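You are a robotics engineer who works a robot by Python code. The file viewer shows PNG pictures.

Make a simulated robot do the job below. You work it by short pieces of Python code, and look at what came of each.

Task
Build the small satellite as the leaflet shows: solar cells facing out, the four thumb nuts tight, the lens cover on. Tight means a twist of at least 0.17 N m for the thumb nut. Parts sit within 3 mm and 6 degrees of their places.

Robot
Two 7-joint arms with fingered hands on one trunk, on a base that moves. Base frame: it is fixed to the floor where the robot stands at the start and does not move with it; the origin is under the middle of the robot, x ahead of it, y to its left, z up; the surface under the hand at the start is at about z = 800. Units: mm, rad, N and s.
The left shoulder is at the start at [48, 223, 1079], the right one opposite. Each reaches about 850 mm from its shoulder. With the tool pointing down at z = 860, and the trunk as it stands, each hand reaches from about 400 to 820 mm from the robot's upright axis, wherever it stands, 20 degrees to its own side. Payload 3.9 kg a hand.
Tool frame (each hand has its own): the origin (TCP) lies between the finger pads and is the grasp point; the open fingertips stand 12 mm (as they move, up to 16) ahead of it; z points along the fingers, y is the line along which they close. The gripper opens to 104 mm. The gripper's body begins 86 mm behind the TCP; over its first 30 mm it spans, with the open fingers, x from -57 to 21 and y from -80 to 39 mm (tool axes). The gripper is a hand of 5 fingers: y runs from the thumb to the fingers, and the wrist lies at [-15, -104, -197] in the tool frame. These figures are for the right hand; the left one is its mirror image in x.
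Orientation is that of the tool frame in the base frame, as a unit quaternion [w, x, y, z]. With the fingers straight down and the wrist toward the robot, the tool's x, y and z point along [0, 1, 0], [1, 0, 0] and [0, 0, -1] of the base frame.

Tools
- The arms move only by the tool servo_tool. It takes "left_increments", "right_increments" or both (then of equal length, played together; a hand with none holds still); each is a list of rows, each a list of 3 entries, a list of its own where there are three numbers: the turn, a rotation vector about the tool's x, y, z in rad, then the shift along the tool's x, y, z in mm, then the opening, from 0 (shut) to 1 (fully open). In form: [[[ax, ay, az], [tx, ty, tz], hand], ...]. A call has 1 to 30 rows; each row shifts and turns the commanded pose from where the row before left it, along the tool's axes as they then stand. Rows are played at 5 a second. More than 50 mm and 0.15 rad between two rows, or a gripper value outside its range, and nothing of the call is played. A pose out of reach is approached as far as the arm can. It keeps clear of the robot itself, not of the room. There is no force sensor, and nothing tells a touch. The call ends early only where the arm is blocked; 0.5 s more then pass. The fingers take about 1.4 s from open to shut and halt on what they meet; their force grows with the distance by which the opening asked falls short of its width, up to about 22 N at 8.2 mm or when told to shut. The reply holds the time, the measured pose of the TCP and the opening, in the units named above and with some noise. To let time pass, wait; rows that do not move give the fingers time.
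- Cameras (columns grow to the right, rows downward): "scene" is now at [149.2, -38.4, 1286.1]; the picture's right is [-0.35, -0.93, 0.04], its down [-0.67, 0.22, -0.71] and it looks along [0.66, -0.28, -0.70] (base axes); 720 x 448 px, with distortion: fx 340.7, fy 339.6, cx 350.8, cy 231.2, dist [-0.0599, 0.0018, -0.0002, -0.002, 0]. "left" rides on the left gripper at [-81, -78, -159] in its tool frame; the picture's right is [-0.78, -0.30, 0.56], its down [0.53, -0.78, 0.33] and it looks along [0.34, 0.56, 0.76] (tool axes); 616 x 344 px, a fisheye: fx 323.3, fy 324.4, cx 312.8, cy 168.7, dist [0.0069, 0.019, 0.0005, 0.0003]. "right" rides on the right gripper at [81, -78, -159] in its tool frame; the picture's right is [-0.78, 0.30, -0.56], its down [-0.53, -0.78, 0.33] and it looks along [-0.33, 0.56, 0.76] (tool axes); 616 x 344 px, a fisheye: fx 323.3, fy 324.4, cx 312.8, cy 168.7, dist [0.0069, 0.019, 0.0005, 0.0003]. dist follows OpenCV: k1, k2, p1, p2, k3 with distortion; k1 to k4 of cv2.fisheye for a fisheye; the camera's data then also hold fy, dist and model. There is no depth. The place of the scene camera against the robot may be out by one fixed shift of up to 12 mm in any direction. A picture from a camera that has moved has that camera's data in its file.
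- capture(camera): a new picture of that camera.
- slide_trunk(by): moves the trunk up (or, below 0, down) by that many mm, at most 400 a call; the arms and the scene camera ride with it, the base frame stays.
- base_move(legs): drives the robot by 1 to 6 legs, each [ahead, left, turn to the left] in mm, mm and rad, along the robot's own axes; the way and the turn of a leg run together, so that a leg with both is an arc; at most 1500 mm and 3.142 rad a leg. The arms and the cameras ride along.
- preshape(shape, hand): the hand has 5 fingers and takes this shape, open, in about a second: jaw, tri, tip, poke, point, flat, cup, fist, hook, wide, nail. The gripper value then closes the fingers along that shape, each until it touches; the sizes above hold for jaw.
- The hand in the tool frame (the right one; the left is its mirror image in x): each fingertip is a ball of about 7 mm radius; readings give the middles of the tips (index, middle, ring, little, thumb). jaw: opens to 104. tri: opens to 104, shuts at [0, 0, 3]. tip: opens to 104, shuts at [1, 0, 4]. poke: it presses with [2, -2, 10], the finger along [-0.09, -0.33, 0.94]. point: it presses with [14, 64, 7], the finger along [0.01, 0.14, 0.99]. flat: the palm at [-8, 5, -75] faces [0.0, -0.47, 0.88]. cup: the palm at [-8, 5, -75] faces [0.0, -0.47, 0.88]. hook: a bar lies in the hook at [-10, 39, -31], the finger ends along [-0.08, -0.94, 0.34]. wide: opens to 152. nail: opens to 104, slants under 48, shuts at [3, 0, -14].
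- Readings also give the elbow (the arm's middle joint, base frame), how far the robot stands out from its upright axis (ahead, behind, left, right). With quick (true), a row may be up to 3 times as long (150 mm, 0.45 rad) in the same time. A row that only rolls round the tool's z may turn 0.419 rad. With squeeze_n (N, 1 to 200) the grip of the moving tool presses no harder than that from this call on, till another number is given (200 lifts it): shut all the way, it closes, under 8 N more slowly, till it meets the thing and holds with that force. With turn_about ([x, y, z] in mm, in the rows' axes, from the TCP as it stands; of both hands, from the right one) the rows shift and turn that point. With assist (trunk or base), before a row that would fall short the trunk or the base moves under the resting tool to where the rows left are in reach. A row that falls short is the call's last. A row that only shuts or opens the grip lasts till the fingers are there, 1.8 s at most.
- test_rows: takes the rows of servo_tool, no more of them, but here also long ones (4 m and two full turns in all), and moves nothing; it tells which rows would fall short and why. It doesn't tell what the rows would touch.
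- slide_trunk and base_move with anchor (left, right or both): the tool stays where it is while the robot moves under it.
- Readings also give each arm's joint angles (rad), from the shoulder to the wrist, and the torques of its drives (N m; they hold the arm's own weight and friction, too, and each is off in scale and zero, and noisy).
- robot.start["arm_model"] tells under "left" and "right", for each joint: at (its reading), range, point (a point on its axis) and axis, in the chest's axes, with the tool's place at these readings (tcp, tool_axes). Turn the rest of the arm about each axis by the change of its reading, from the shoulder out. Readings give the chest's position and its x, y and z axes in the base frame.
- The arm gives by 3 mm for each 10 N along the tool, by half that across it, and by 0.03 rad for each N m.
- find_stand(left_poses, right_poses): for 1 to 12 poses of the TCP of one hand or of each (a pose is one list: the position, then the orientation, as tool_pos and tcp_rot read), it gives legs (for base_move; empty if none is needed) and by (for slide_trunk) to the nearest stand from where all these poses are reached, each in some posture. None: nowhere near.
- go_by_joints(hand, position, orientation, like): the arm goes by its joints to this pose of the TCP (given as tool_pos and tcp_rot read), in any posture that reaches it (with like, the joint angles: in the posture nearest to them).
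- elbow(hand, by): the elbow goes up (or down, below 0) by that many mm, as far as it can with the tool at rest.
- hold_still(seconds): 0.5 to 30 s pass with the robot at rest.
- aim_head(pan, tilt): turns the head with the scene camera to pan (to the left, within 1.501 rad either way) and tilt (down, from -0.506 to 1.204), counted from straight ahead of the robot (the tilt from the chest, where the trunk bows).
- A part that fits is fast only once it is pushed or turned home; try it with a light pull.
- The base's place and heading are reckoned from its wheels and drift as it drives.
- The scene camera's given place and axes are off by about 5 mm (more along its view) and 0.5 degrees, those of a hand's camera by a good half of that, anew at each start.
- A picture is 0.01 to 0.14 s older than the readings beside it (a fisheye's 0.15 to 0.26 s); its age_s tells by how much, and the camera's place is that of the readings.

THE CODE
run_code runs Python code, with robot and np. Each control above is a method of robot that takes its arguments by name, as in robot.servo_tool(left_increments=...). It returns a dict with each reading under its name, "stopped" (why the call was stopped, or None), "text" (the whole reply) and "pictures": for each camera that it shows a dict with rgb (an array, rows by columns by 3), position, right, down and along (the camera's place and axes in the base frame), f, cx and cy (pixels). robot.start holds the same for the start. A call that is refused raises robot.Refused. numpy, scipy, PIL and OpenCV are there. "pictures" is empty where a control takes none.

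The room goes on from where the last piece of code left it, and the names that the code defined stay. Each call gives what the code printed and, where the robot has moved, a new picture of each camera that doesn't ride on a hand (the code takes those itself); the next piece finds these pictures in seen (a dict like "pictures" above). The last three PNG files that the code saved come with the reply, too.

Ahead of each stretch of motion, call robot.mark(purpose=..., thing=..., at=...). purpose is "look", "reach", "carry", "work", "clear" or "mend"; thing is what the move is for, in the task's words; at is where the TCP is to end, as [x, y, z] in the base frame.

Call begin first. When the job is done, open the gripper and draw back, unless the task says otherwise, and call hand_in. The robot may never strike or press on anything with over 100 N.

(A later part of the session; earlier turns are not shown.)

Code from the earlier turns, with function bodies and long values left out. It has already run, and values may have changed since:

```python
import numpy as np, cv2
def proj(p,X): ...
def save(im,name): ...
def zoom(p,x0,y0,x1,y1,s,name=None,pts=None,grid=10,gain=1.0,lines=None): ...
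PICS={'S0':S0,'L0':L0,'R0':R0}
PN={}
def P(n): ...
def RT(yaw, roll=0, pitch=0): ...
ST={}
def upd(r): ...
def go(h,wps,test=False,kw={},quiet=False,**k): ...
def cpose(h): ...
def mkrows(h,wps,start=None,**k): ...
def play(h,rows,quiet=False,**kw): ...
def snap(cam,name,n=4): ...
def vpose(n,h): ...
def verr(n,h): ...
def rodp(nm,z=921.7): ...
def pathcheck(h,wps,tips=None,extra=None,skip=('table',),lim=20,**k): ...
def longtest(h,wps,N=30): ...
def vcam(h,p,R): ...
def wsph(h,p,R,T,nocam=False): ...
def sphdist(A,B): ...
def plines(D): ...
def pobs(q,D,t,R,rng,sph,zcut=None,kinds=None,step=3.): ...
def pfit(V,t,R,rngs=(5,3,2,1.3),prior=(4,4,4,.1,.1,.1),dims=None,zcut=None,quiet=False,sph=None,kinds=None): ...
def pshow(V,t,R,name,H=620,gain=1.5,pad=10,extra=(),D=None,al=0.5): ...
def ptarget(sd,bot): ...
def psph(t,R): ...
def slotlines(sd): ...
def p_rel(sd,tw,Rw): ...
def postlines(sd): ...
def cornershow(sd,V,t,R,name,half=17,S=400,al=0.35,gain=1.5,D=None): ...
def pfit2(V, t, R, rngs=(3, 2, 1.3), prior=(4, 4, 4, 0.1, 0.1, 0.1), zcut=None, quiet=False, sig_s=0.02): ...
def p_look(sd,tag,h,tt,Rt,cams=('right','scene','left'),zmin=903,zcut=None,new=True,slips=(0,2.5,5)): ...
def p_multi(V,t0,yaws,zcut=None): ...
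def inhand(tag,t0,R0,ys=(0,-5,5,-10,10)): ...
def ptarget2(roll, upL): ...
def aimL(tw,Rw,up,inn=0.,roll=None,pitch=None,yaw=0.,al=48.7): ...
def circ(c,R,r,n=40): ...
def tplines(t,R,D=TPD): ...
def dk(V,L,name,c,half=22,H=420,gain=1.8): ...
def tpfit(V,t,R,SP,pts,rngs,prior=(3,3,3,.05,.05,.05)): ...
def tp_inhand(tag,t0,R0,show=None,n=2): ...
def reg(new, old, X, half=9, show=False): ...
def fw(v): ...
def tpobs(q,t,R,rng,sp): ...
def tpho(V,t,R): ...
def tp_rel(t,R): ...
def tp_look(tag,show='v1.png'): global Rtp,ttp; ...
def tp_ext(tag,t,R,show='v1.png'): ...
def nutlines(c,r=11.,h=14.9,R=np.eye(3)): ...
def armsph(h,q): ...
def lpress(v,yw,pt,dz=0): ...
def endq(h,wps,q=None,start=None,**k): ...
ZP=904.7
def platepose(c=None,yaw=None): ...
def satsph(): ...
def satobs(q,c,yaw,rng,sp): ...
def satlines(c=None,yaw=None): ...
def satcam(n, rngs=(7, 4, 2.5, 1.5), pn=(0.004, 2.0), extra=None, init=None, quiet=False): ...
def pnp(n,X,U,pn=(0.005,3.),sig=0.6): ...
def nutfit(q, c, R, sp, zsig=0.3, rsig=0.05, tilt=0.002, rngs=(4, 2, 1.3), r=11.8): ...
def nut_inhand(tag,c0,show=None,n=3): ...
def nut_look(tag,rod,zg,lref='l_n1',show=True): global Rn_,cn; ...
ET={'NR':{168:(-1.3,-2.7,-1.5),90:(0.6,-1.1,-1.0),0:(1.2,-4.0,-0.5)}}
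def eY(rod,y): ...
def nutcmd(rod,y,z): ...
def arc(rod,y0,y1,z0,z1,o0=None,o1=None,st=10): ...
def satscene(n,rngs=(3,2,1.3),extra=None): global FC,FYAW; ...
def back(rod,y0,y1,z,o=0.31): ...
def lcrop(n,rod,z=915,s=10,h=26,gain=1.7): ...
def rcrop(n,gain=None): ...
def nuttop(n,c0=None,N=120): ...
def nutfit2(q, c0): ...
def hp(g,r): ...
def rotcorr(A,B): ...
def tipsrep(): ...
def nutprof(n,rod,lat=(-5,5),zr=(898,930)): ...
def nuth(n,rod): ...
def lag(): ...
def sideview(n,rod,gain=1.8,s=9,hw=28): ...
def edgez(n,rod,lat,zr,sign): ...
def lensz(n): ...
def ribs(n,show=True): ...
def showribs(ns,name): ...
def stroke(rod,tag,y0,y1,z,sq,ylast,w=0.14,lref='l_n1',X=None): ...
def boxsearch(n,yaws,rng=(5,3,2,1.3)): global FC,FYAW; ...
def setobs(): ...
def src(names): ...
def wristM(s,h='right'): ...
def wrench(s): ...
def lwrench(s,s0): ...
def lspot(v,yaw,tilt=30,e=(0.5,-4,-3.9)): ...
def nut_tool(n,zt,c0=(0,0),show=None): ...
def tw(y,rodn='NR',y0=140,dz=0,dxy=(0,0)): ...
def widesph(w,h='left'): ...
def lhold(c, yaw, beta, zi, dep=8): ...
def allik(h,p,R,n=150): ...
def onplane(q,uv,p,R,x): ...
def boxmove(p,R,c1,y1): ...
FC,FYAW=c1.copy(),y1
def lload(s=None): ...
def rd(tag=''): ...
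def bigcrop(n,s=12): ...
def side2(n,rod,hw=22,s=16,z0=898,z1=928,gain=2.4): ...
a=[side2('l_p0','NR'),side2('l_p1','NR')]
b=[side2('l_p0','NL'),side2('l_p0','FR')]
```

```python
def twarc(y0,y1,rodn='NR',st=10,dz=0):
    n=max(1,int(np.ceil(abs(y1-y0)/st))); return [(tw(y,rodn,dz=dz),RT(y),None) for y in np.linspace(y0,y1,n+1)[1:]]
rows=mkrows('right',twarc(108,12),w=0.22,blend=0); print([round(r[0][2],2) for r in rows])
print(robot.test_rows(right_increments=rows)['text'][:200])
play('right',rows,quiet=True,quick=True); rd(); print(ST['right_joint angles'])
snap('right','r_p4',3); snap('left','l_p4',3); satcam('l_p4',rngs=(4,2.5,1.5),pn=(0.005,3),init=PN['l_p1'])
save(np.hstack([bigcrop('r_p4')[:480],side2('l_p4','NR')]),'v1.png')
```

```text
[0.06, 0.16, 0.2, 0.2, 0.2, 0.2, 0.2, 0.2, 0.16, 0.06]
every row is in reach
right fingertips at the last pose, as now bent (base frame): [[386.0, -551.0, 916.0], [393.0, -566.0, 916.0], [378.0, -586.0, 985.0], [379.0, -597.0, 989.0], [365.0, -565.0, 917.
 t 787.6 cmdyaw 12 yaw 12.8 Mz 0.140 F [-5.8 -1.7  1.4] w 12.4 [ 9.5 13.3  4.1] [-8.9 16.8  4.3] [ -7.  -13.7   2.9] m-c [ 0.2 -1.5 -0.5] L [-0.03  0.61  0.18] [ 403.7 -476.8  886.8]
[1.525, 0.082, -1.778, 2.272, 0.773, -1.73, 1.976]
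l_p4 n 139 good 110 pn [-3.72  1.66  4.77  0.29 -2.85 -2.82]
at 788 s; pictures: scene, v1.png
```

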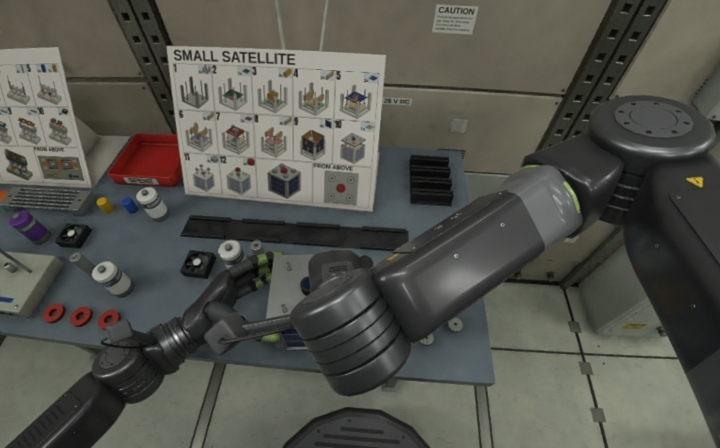

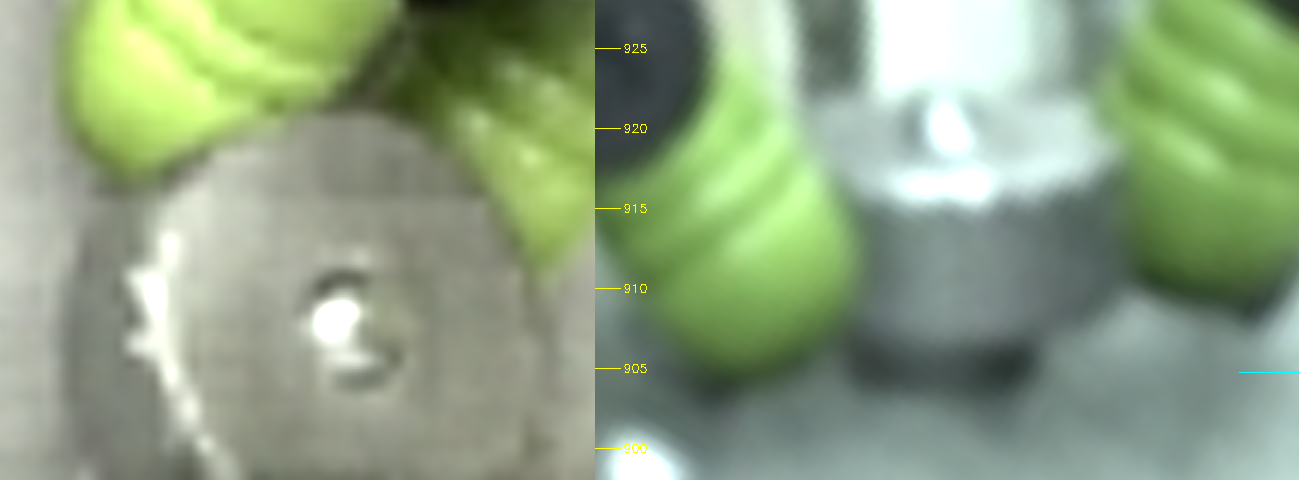

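```python
ms=[]
for i in range(3):
    upd(robot.hold_still(seconds=0.5)); ms.append(rd()); print(ST['right_joint torques'])
snap('right','r_p5',3); snap('left','l_p5',3); satcam('l_p5',rngs=(4,2.5,1.5),pn=(0.005,3),init=PN['l_p4'])
def crop2(n,s=7):
    im=PICS[n]['rgb']; g=150/np.median(im[212:238,297:318]); return zoom(im,270,180,350,275,s,gain=g,grid=0)[:660,:555]
save(np.hstack([crop2('r_p2a'),crop2('r_p4'),crop2('r_p5')]),'v1.png'); save(np.hstack([side2('l_p4','NR',hw=30),side2('l_p5','NR',hw=30)]),'v2.png')
for k in ['r_n22','r_n9','r_n27']: print(wrench(PICS[k]['state']))
print(nut_tool('r_p5',-1.5))
```

```text
t 788.1 cmdyaw 12 yaw 12.8 Mz 0.040 F [-5.8 -1.2  1.1] w 12.4 [ 9.5 13.3  4.1] [-8.9 16.8  4.3] [ -7.1 -14.    2.6] m-c [ 0.3 -1.5 -0.4] L [0.01 0.38 0.16] [ 403.8 -476.8  886.8]
[12.82, -0.14, 4.41, 1.2, 0.12, -1.31, -0.1]
 t 788.6 cmdyaw 12 yaw 12.8 Mz 0.064 F [-5.8 -1.3  1.1] w 12.4 [ 9.5 13.3  4.1] [-8.9 16.8  4.3] [ -7.  -13.6   2.2] m-c [ 0.3 -1.5 -0.4] L [0.01 0.41 0.15] [ 403.8 -476.7  886.8]
[12.35, 0.11, 4.8, 1.2, 0.13, -1.31, -0.08]
 t 789.1 cmdyaw 12 yaw 12.8 Mz 0.072 F [-5.6 -1.3  1.1] w 12.4 [ 9.5 13.3  4.1] [-8.9 16.8  4.3] [ -7.  -13.6   2.2] m-c [ 0.2 -1.5 -0.4] L [0.   0.53 0.11] [ 403.6 -476.8  886.8]
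[12.35, 0.35, 4.39, 1.31, 0.13, -1.28, -0.07]
l_p5 n 141 good 116 pn [-4.8   2.13  2.53  0.62 -2.16 -2.88]
(np.float64(-0.00623906019927203), array([-0.04, -0.14,  0.08]))
(np.float64(0.00436486301685161), array([ 0.22, -0.  , -0.01]))
(np.float64(-0.04032658218348591), array([ 0.08,  0.02, -0.02]))
[-0.2  0.2 -1.5]
at 789 s; pictures: scene, v1.png, v2.png
```

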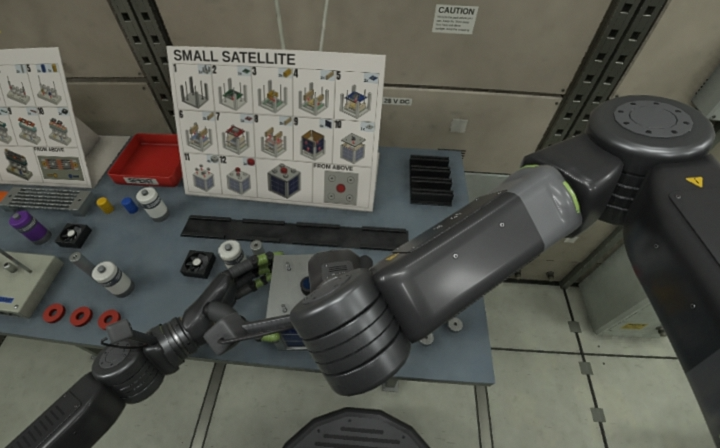

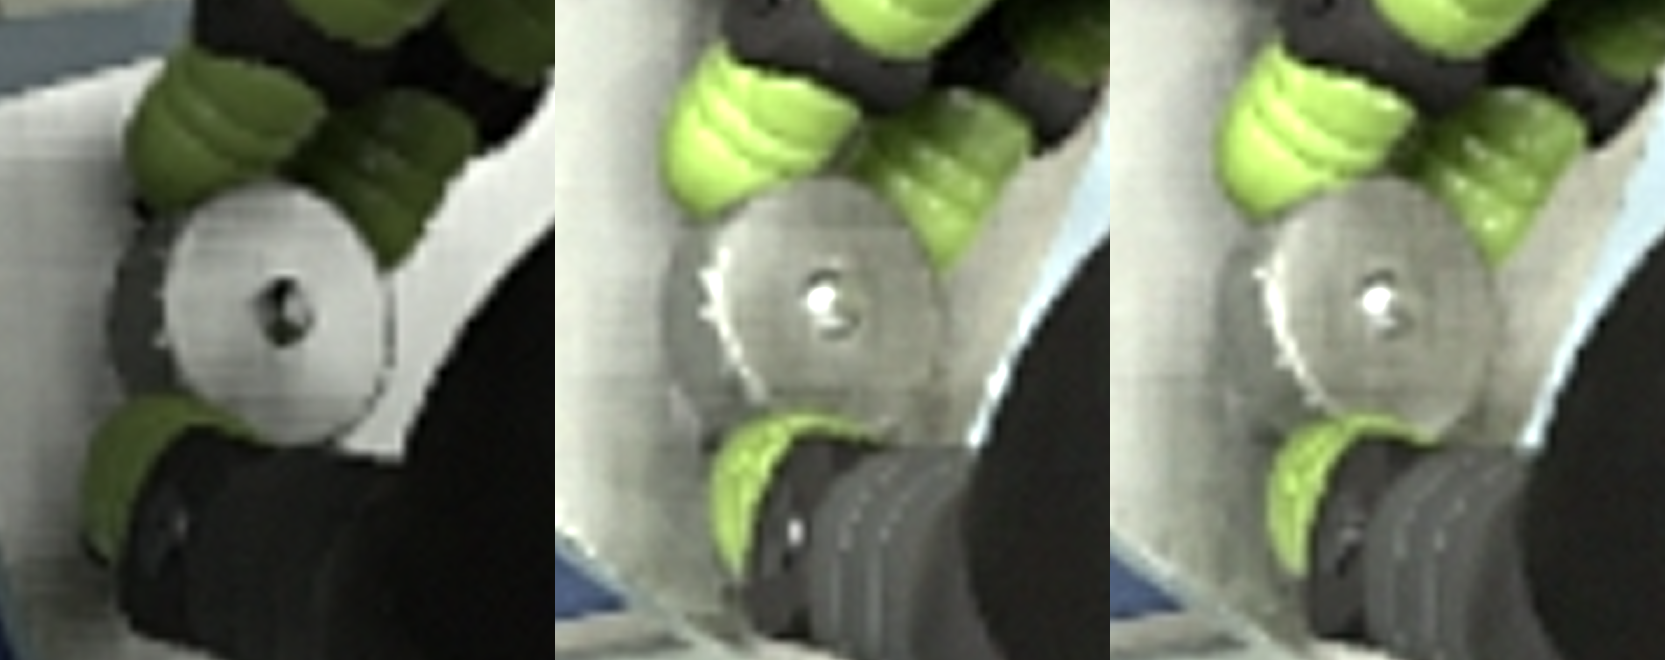

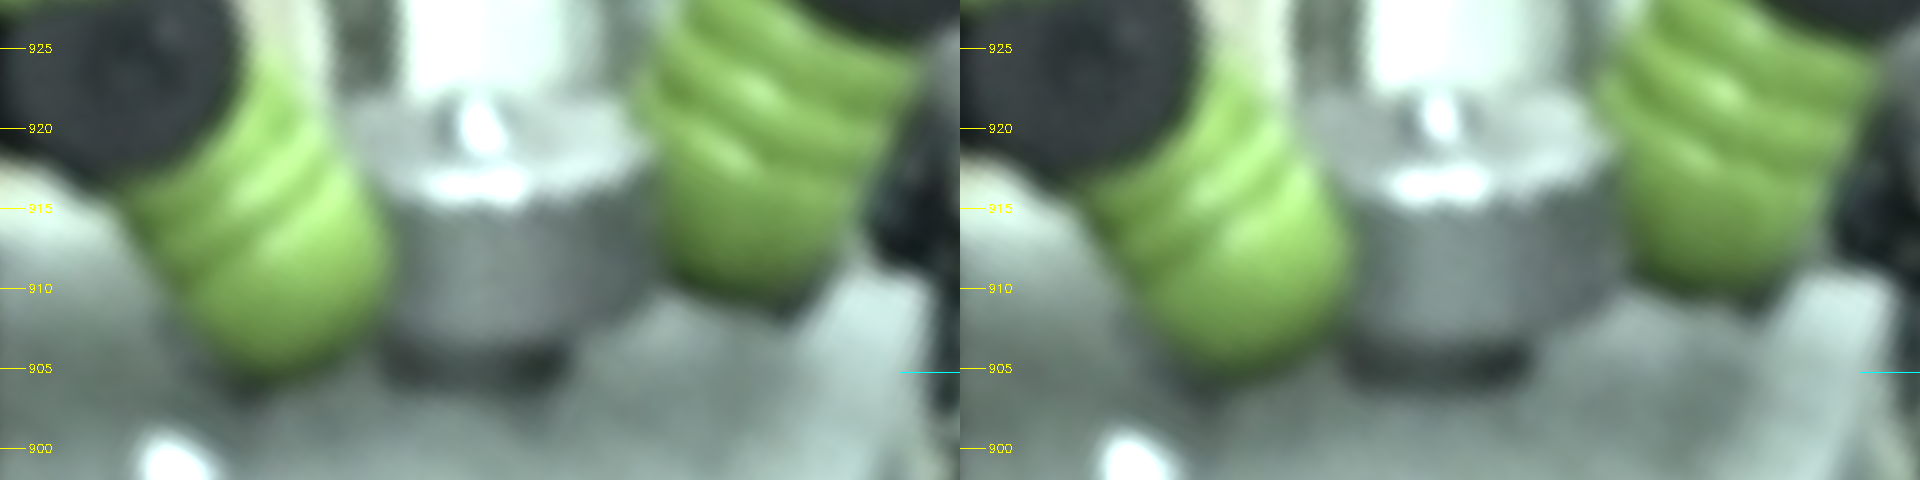

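```python
T0=np.array(ST['right_joint torques'])
play('right',[[[0,0,0],[0,0,-1.5],0.1]]*2,quiet=True); rd('pull'); print(np.array(ST['right_joint torques'])-T0)
for i in range(2):
    upd(robot.hold_still(seconds=0.6)); rd(); print(np.array(ST['right_joint torques'])-T0)
snap('right','r_p6',3); snap('left','l_p6',3); satcam('l_p6',rngs=(4,2.5,1.5),pn=(0.005,3),init=PN['l_p5'])
save(np.hstack([crop2('r_p5'),crop2('r_p6')]),'v1.png'); save(np.hstack([side2('l_p5','NR',hw=30),side2('l_p6','NR',hw=30)]),'v2.png')
```

```text
pull t 789.7 cmdyaw 12 yaw 12.7 Mz 0.002 F [-4.   1.4 -0.4] w 12.5 [ 9.5 13.3  4.1] [-8.9 16.8  4.3] [ -7.8 -13.8   3.5] m-c [ 0.4 -1.  -1.9] L [-0.03  0.72  0.15] [ 403.7 -476.9  886.8]
[ 1.69  0.19  2.28 -0.1  -0.81  0.09  0.05]
 t 790.3 cmdyaw 12 yaw 12.7 Mz 0.067 F [-3.9  1.7 -0.6] w 12.5 [ 9.5 13.3  4.1] [-8.9 16.8  4.3] [ -7.8 -13.8   3.5] m-c [ 0.4 -1.  -2. ] L [0.05 0.56 0.15] [ 403.7 -477.   886.8]
[ 1.71 -0.38  2.2  -0.13 -0.87  0.05  0.11]
 t 790.9 cmdyaw 12 yaw 12.7 Mz 0.060 F [-3.9  1.5 -0.5] w 12.5 [ 9.5 13.3  4.1] [-8.9 16.8  4.3] [ -7.8 -13.8   3.5] m-c [ 0.4 -1.  -2. ] L [0.06 0.64 0.14] [ 403.7 -477.   886.8]
[ 1.8  -0.3   2.21  0.33 -0.83  0.06  0.1 ]
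l_p6 n 141 good 118 pn [-2.2   1.59  3.42  0.24 -2.11 -2.53]
at 791 s; pictures: scene, v1.png, v2.png
```

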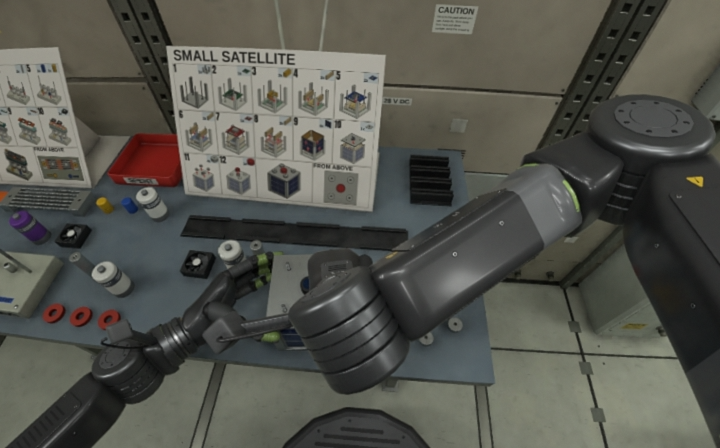

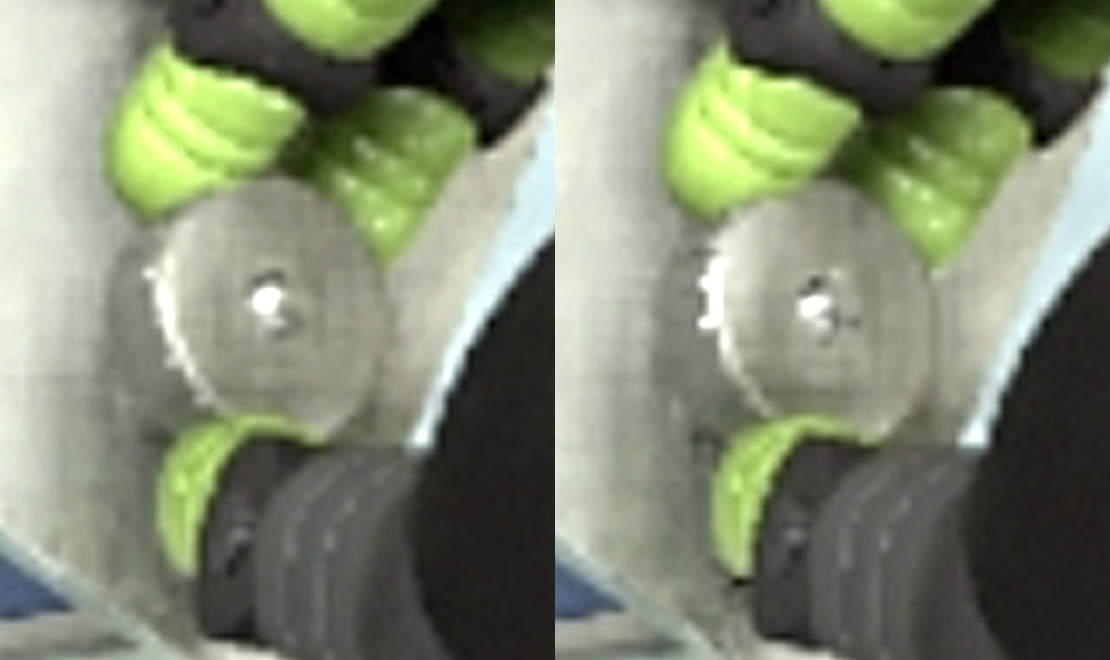

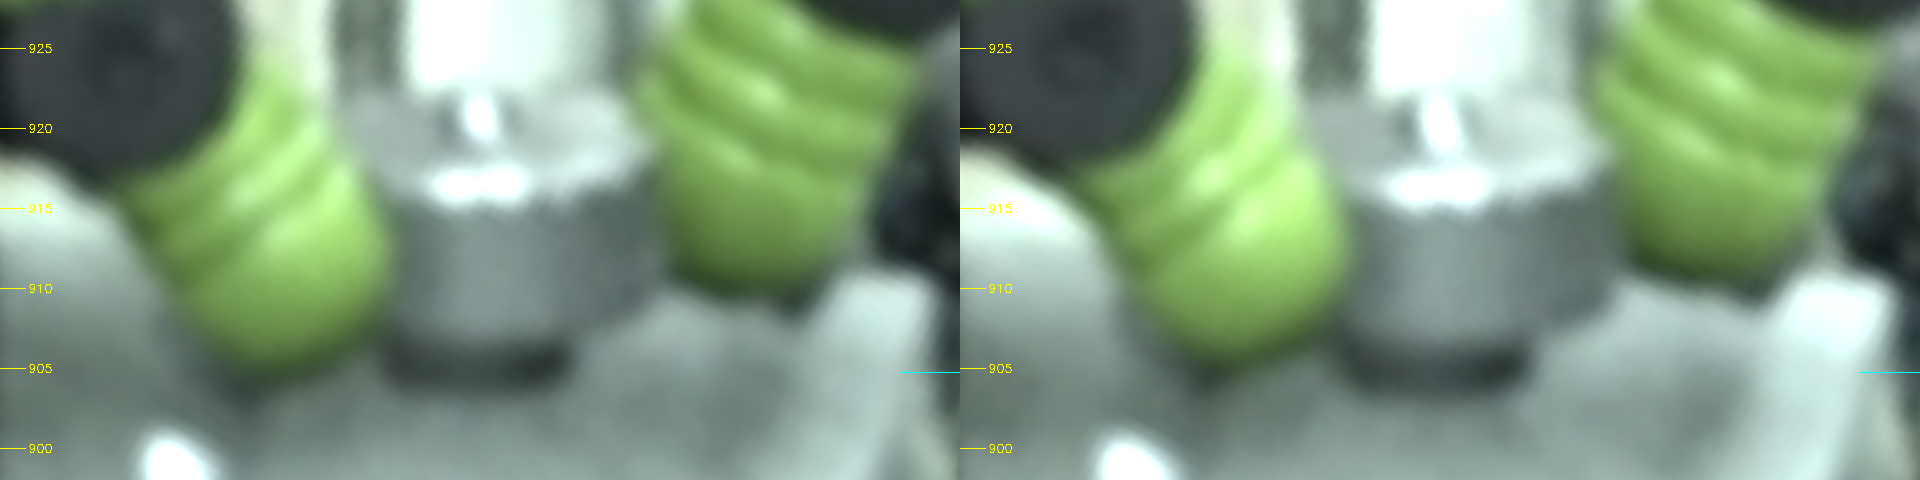

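```python
play('right',[[[0,0,0],[0,0,-1.5],0.1]]*2,quiet=True); rd('pull'); print(np.array(ST['right_joint torques'])-T0)
upd(robot.hold_still(seconds=0.5)); rd(); print(np.array(ST['right_joint torques'])-T0)
snap('right','r_p7',3); snap('left','l_p7',3); satcam('l_p7',rngs=(4,2.5,1.5),pn=(0.005,3),init=PN['l_p5'])
save(np.hstack([crop2('r_p6'),crop2('r_p7')]),'v1.png'); save(np.hstack([side2('l_p6','NR',hw=30),side2('l_p7','NR',hw=30)]),'v2.png')
```

```text
pull t 791.7 cmdyaw 12 yaw 12.7 Mz 0.174 F [-4.3  1.8 -0.6] w 12.4 [ 9.5 13.3  4.1] [-8.3 18.8  4.9] [ -7.8 -13.8   3.5] m-c [ 1.3 -2.6 -4.4] L [0.   0.69 0.11] [ 404.  -477.2  886.9]
[ 2.71 -0.1   3.14  0.35 -0.84 -0.11  0.18]
 t 792.2 cmdyaw 12 yaw 12.7 Mz 0.069 F [-3.9  1.7 -0.6] w 12.3 [ 9.5 13.3  4.1] [-8.3 18.8  4.9] [ -7.8 -13.8   3.5] m-c [ 1.2 -2.8 -3.9] L [0.02 0.79 0.11] [ 403.9 -477.2  886.8]
[ 2.23 -0.4   3.08  0.45 -0.88  0.03  0.11]
l_p7 n 143 good 118 pn [-5.62 -1.3   0.88 -0.45 -0.37 -3.84]
at 792 s; pictures: scene, v1.png, v2.png
```

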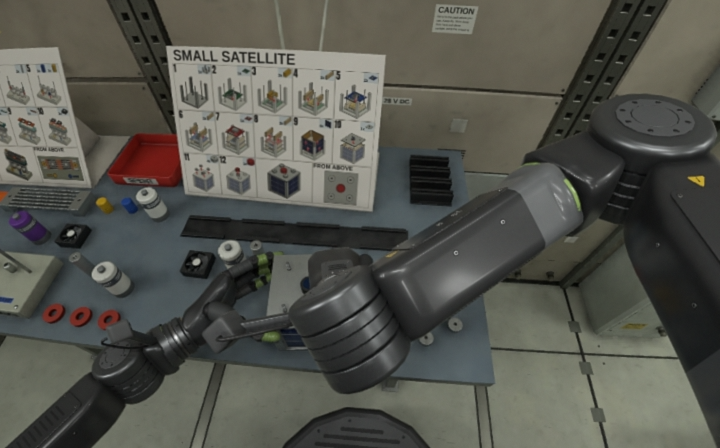

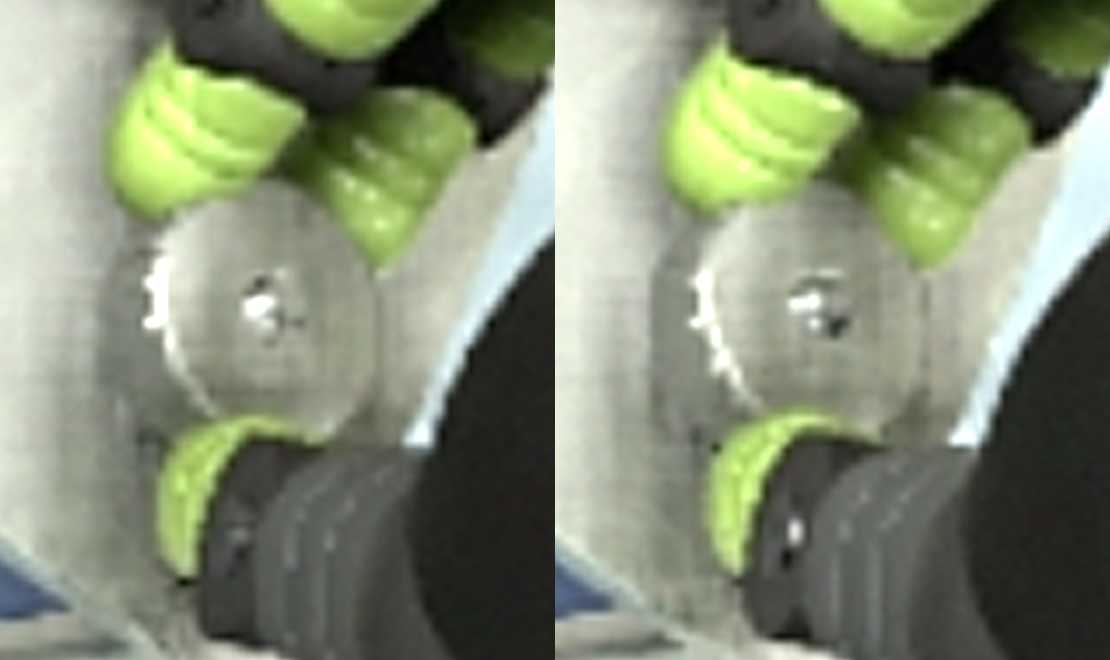

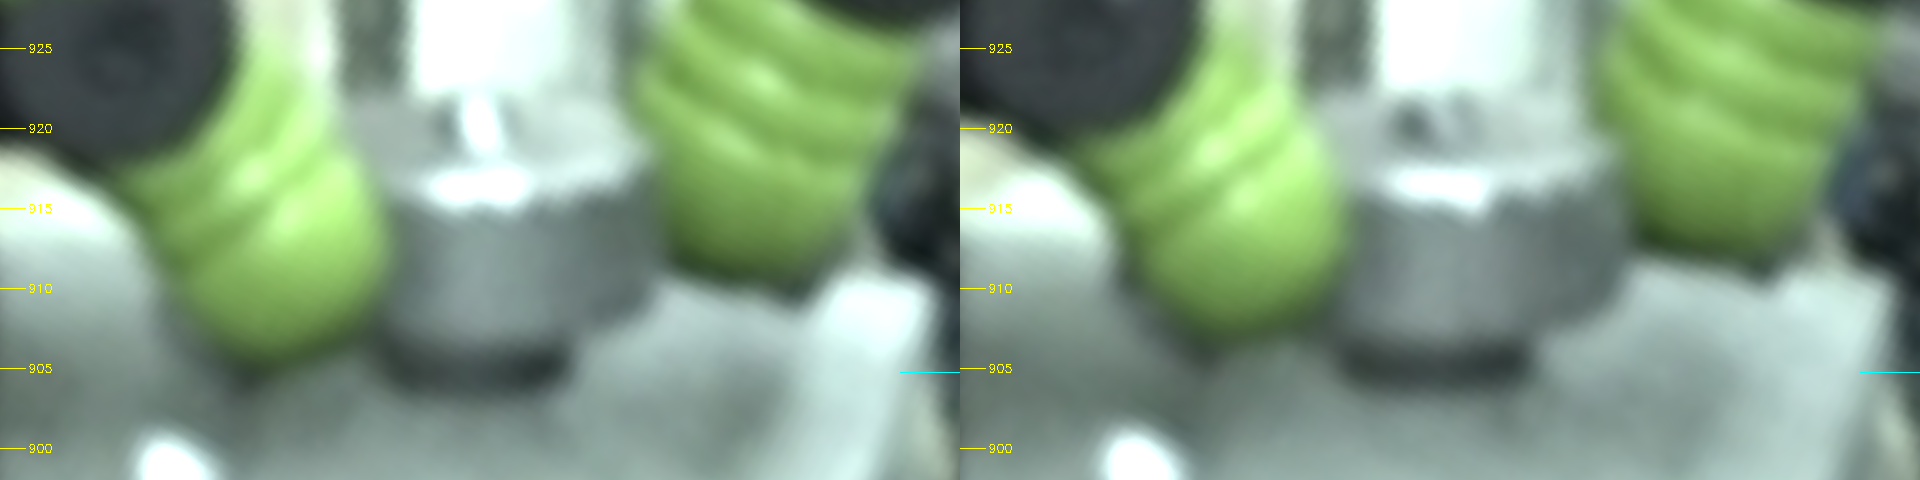

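```python
play('right',[[[0,0,0],[0,0,0],0.3]],quiet=True); rd('open')
snap('right','r_p8',3); snap('left','l_p8',3); snap('scene','s_p8'); satscene('s_p8')
satcam('r_p8',rngs=(4,2.5,1.5),pn=(0.003,1.5)); e=verr('r_p8','right'); pv,Rv=vpose('r_p8','right')
c=nut_tool('r_p8',pv[2]-919.2,c0=(3,0),show='v1.png'); print(c,'world',pv+Rv@c,'rod',rodp('NR'))
satcam('l_p8',rngs=(4,2.5,1.5),pn=(0.005,3),init=PN['l_p5']); save(np.hstack([side2('l_p0','NR',hw=30),side2('l_p8','NR',hw=30)]),'v2.png')
print(ST['right_joint angles'],cpose('right')[0])
```

```text
open t 793.7 cmdyaw 12 yaw 12.8 Mz -0.010 F [-0.1 -0.4  0.2] w 31.5 [ 9.3 23.1  5. ] [-8.7 22.8  4.2] [ -1.4 -24.2   3.2] m-c [ 0.7 -4.3 -1.6] L [0.08 0.48 0.18] [ 403.7 -477.1  886.7]
s_p8 patches 11 shift [0.46 0.79] res 0.07 
box mostly hidden 59
r_p8 n 122 good 111 pn [-2.18 -0.83 -3.47 -0.46  0.4  -3.4 ]
vision [ 376.97 -565.27  922.93] [12.65 -0.45 -0.29] vis-cmd [ 1.07 -4.43 -3.72] [-0.38 -0.38  0.65]
[0.4  0.5  3.73] world [ 377.39 -564.8   919.2 ] rod [ 377.24 -564.87  921.7 ]
l_p8 n 143 good 115 pn [-4.06  0.83  1.56 -0.09 -0.56 -3.21]
[1.534, 0.082, -1.761, 2.274, 0.794, -1.737, 1.965] [ 375.9  -560.84  926.65]
at 794 s; pictures: scene, v1.png, v2.png
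```

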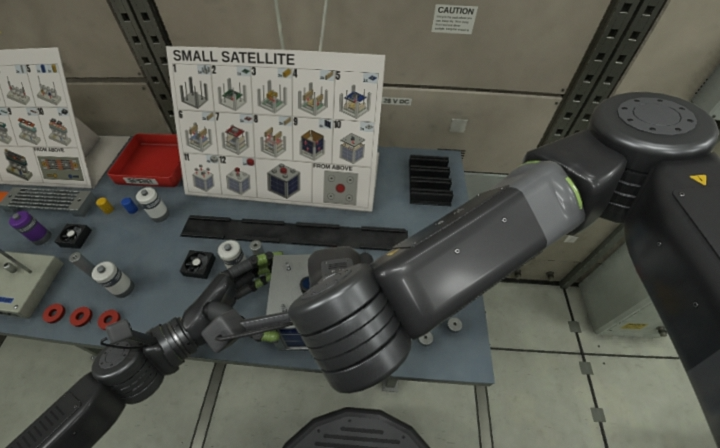

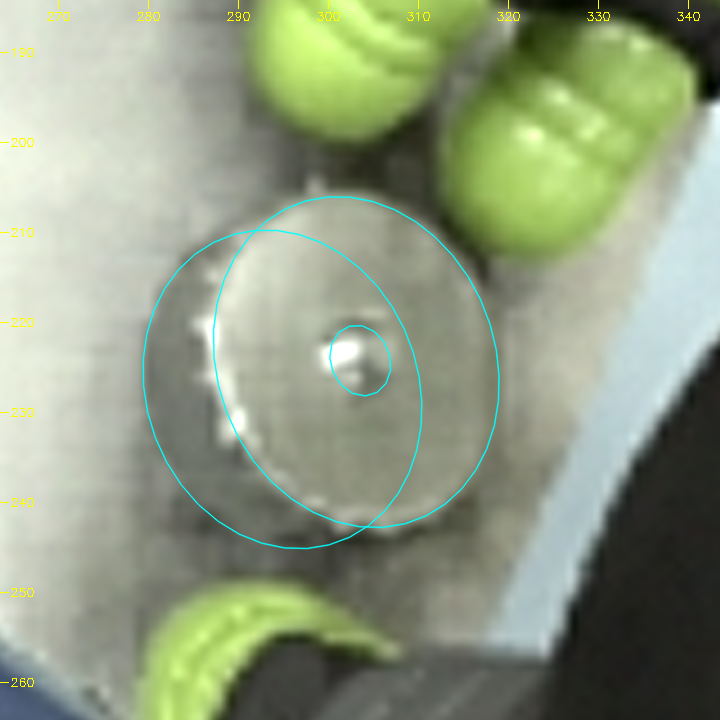

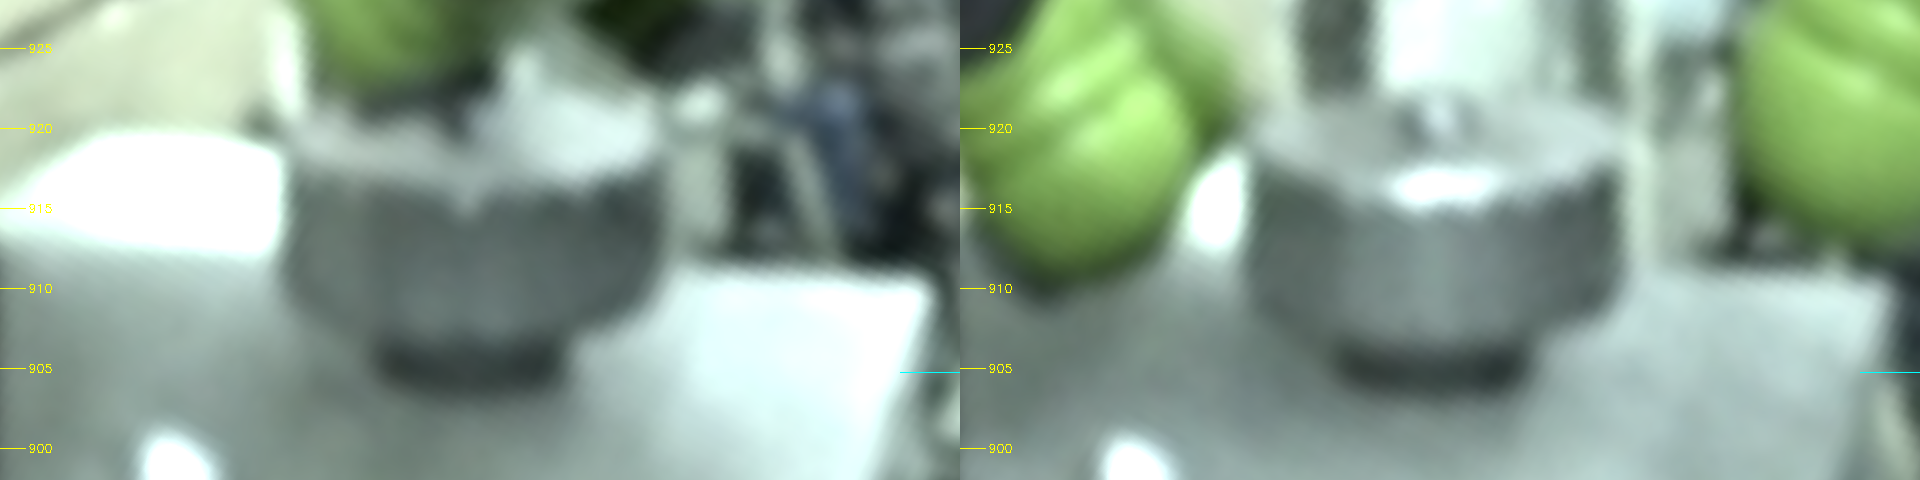

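```python
ET['NR']={168:(-1.6,-3.5,-3.8),140:(-1.0,-3.4,-3.7),90:(0,-3.5,-3.6),12:(1.0,-4.3,-3.7)}
CN=np.array([-2.2,-0.5,0])
def back(rodn,y0,y1,z,lift=10,o=0.3,lo=(25,85)):
    # return stroke, raised where the fingers' backs would meet the lens
    ys=np.linspace(y0,y1,int(np.ceil(abs(y1-y0)/10))+1)[1:]
    return [(nutcmd(rodn,y,z+lift*np.interp(y,[lo[0]-15,lo[0],lo[1],lo[1]+45],[0.6,1,1,0])),RT(y),o) for y in ys]
wps=back('NR',12,160,917.8)
rows=mkrows('right',wps,w=0.26,blend=0); print(len(rows),robot.test_rows(right_increments=rows)['text'][:60])
setobs(); pathcheck('right',wps,lim=8,w=0.1,blend=0)
play('right',rows,quiet=True,quick=True); rd()
def centre(tag,show='v1.png',top=919.2):
    snap('right','r_'+tag,3); satcam('r_'+tag,rngs=(4,2.5,1.5),pn=(0.003,1.5)); verr('r_'+tag,'right'); pv,Rv=vpose('r_'+tag,'right')
    c=nut_tool('r_'+tag,pv[2]-top,c0=CN[:2],show=show); print('nut in tool',c,'world',pv+Rv@c); return c
c=centre('p9'); print(ST['right_joint angles'])
```

```text
12 every row is in reach
right fingertips at the last pose, as 
28 rows; margin 0.19 err 0.0 end elbow [ 438. -879. 1161.] q [ 1.55  0.18 -1.7   1.66  2.15 -1.3  -1.43] {'lens': (2.5, 'indextip', [376.0, -559.0, 929.0]), 'nutNR': (1.8, 'thumbtip', [376.0, -562.0, 924.0]), 'sat': (4.8, 'indextip', [376.0, -563.0, 921.0])}
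 t 796.6 cmdyaw 160 yaw 160.9 Mz 0.031 F [-0.3 -0.2  0.1] w 31.3 [ 9.3 23.1  5. ] [-8.7 22.8  4.2] [ -1.4 -24.2   3.2] m-c [ 1.7 -4.7 -1.5] L [0.16 0.48 0.21] [ 404.  -477.2  886.7]
r_p9 n 73 good 71 pn [ 6.02 -0.62 -8.73 -3.04  2.41 -2.82]
vision [ 375.37 -565.81  917.37] [160.46   0.04   0.1 ] vis-cmd [-2.07 -2.52 -4.2 ] [-0.07 -0.08  0.46]
nut in tool [-2.2  -1.2  -1.83] world [ 377.24 -564.14  919.2 ]
[1.536, 0.175, -1.696, 1.655, 2.135, -1.314, -1.442]
at 797 s; pictures: scene, v1.png
```

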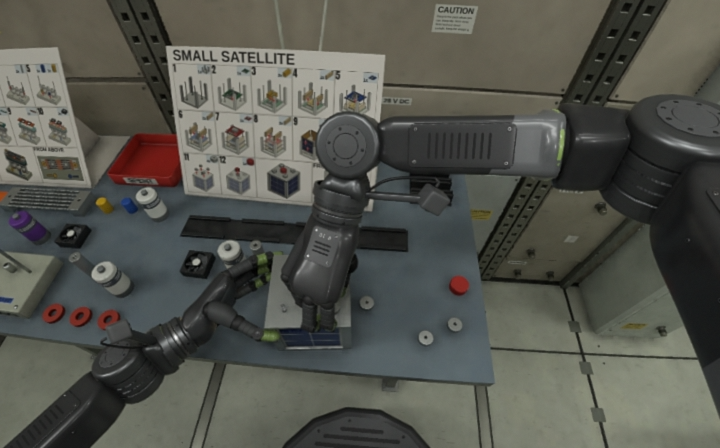

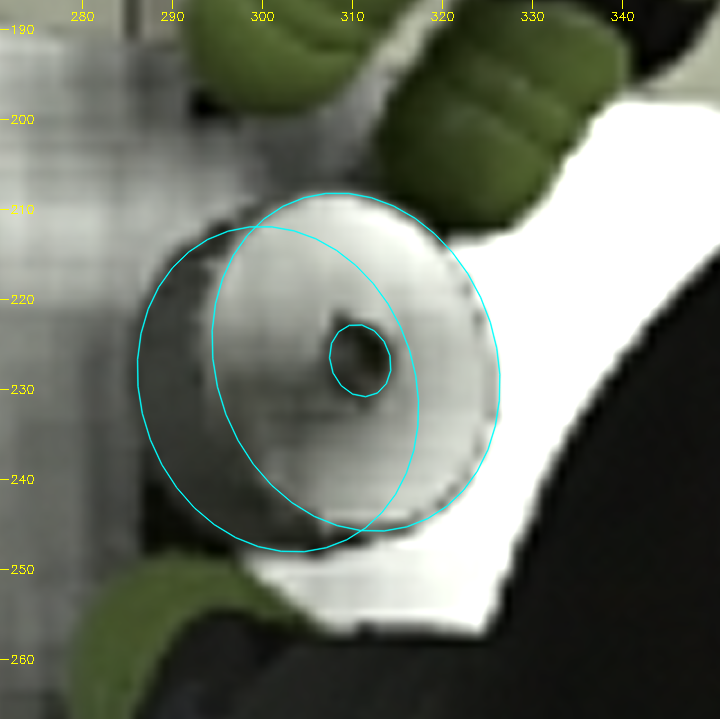

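```python
play('right',[[[0,0,0],[0,0,0],0.0]],quiet=True,squeeze_n=18); rd('closed'); snap('right','r_q0',1)
def Rfit():
    f=np.array(ST['right_fingertips'])[[0,1,4],:2]; A=np.c_[2*f,np.ones(3)]; x=np.linalg.solve(A,(f**2).sum(1)); return np.round(x[:2],1),round(float(np.sqrt(x[2]+x[:2]@x[:2])),1)
print(Rfit()); ns=['r_q0']; yl=160
for y in(148,136,124):
    if ST['right_grip_width']<11 or np.linalg.norm(wrench(ST)[1])>9: break
    go('right',arc('NR',yl,y,917.8,917.8),w=0.12,blend=0,quiet=True); yl=y; mz=rd(); print(Rfit(),ST['right_joint torques'][4:]); snap('right','r_q%d'%y,1); ns.append('r_q%d'%y)
    if mz>0.2: break
save(np.hstack([crop2(n,6)[:565,:475] for n in ns]),'v1.png'); showribs(ns,'v2.png')
```

```text
closed t 797.7 cmdyaw 160 yaw 160.7 Mz -0.053 F [-1.3  0.1  0.1] w 14.3 [ 8.3 11.3  4.4] [-9.2 15.1  4. ] [  1.2 -15.9   2.8] m-c [ 1.3 -4.9 -2. ] L [0.14 0.36 0.16] [ 404.  -477.2  886.7]
(array([-3.4, -0.2]), 16.4)
 t 799.0 cmdyaw 148 yaw 148.9 Mz -0.003 F [-2.6  2.2 -0.9] w 12.8 [9.2 8.9 2.6] [-9.9 16.3  3.5] [ -0.3 -15.1   2.6] m-c [-0.  -3.7 -0.7] L [ 0.43 -0.19  0.16] [ 404.3 -476.4  886.9]
(array([-5. ,  0.6]), 16.4) [0.93, 0.92, 0.04]
 t 800.2 cmdyaw 136 yaw 136.9 Mz 0.134 F [-4.5  1.1 -0.2] w 12.7 [9.2 8.9 2.6] [-9.9 16.3  3.5] [ -1.3 -16.    2.9] m-c [-0.2 -3.8 -2.7] L [-0.05 -0.45  0.05] [ 405.4 -477.   886.7]
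(array([-5.1,  0.3]), 16.7) [0.27, 1.42, 0.06]
 t 801.4 cmdyaw 124 yaw 124.9 Mz 0.295 F [-4.5  1.1 -0.2] w 12.2 [9.2 8.9 2.6] [-9.4 16.3  5.6] [  0.4 -15.3   3.1] m-c [-0.9 -3.5 -1.7] L [-0.16 -0.54  0.11] [ 405.2 -477.1  886.7]
(array([-5. ,  0.4]), 16.5) [0.01, 1.51, 0.19]
at 801 s; pictures: scene, v1.png, v2.png
```

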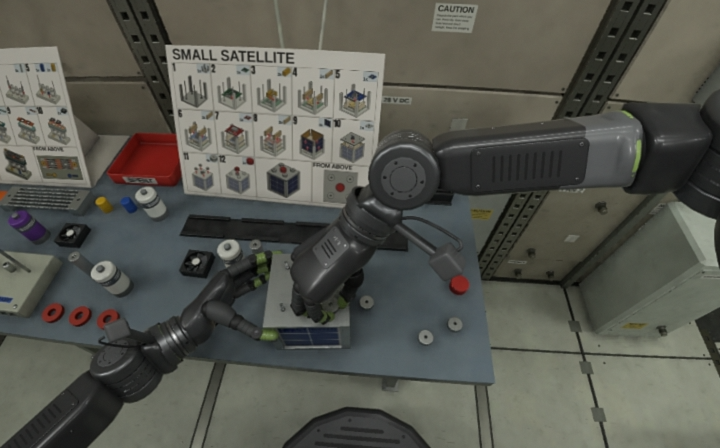

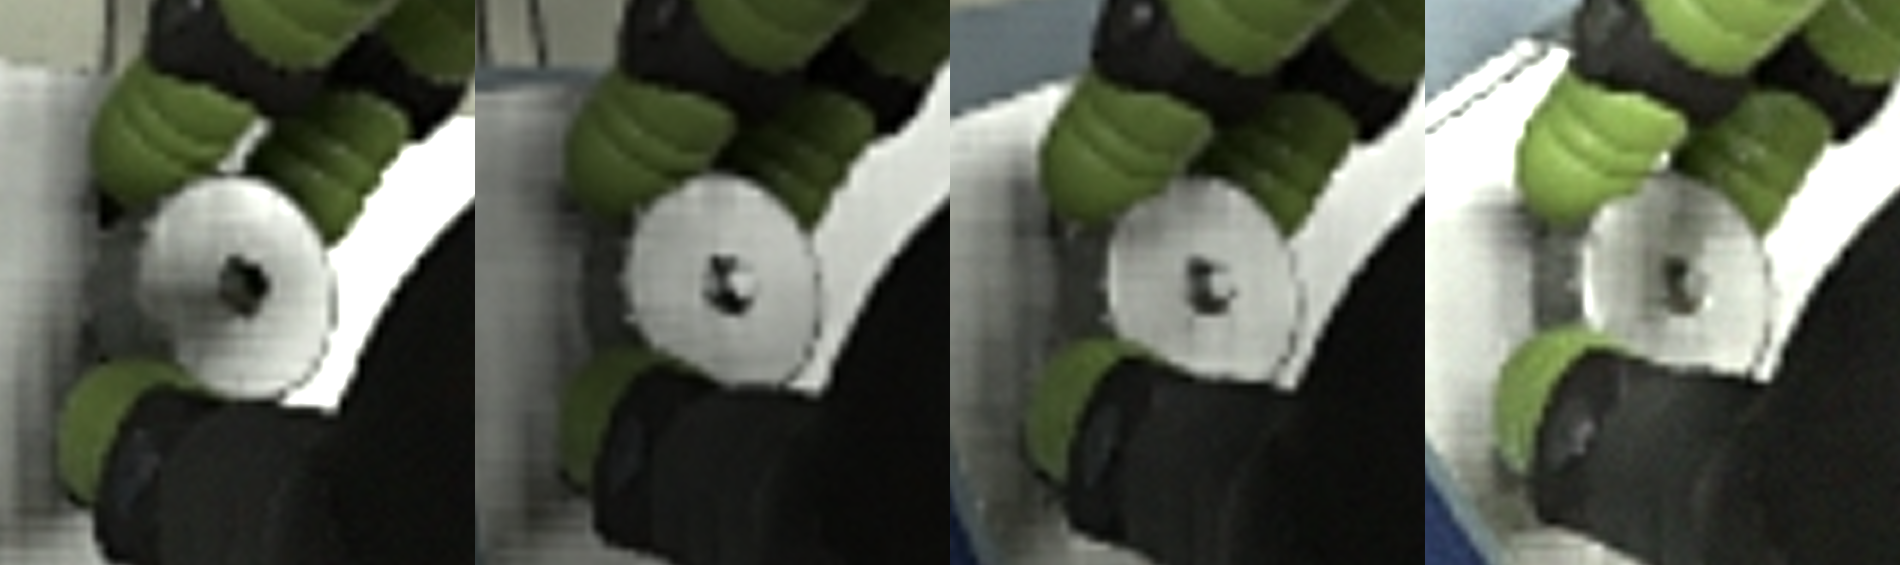

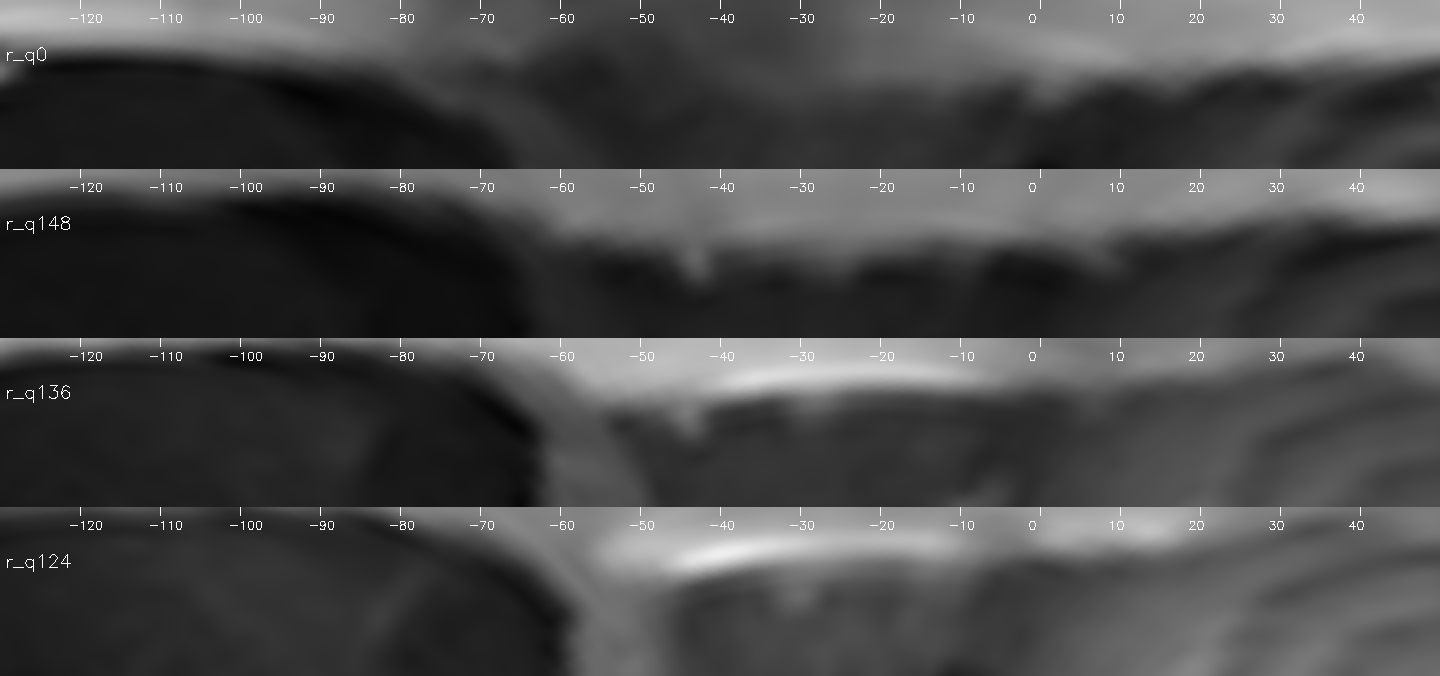

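```python
def rest(n=4,s=0.5):
    ms=[]
    for i in range(n):
        upd(robot.hold_still(seconds=s)); ms.append(rd())
    print('mean Mz %.3f'%np.mean(ms)); return np.mean(ms)
rest(4); snap('right','r_q1',3); showribs(['r_q124','r_q1'],'v2.png')
```

```text
t 801.9 cmdyaw 124 yaw 124.9 Mz 0.205 F [-5.   1.  -0.2] w 12.5 [9.2 8.9 2.6] [-10.   15.3   3.7] [ -0.1 -14.8   3. ] m-c [-1.  -3.7 -1.8] L [-0.08 -0.53  0.14] [ 405.3 -477.2  886.7]
 t 802.4 cmdyaw 124 yaw 124.9 Mz 0.124 F [-4.9  1.2 -0.3] w 12.6 [9.2 8.9 2.6] [-10.   15.3   3.7] [ -0.1 -14.8   3. ] m-c [-1.1 -3.7 -1.8] L [-0.1  -0.48  0.13] [ 405.3 -477.2  886.7]
 t 802.9 cmdyaw 124 yaw 124.9 Mz 0.138 F [-4.9  1.  -0.2] w 12.6 [9.2 8.9 2.6] [-10.   15.3   3.7] [ -0.1 -14.8   3. ] m-c [-1.1 -3.7 -1.8] L [-0.07 -0.38  0.15] [ 405.3 -477.2  886.6]
 t 803.5 cmdyaw 124 yaw 124.9 Mz 0.191 F [-4.9  1.  -0.2] w 12.6 [9.2 8.9 2.6] [-10.   15.3   3.7] [ -0.1 -14.8   3. ] m-c [-1.1 -3.7 -1.9] L [-0.12 -0.73  0.08] [ 405.4 -477.1  886.5]
mean Mz 0.164
at 803 s; pictures: scene, v2.png
```

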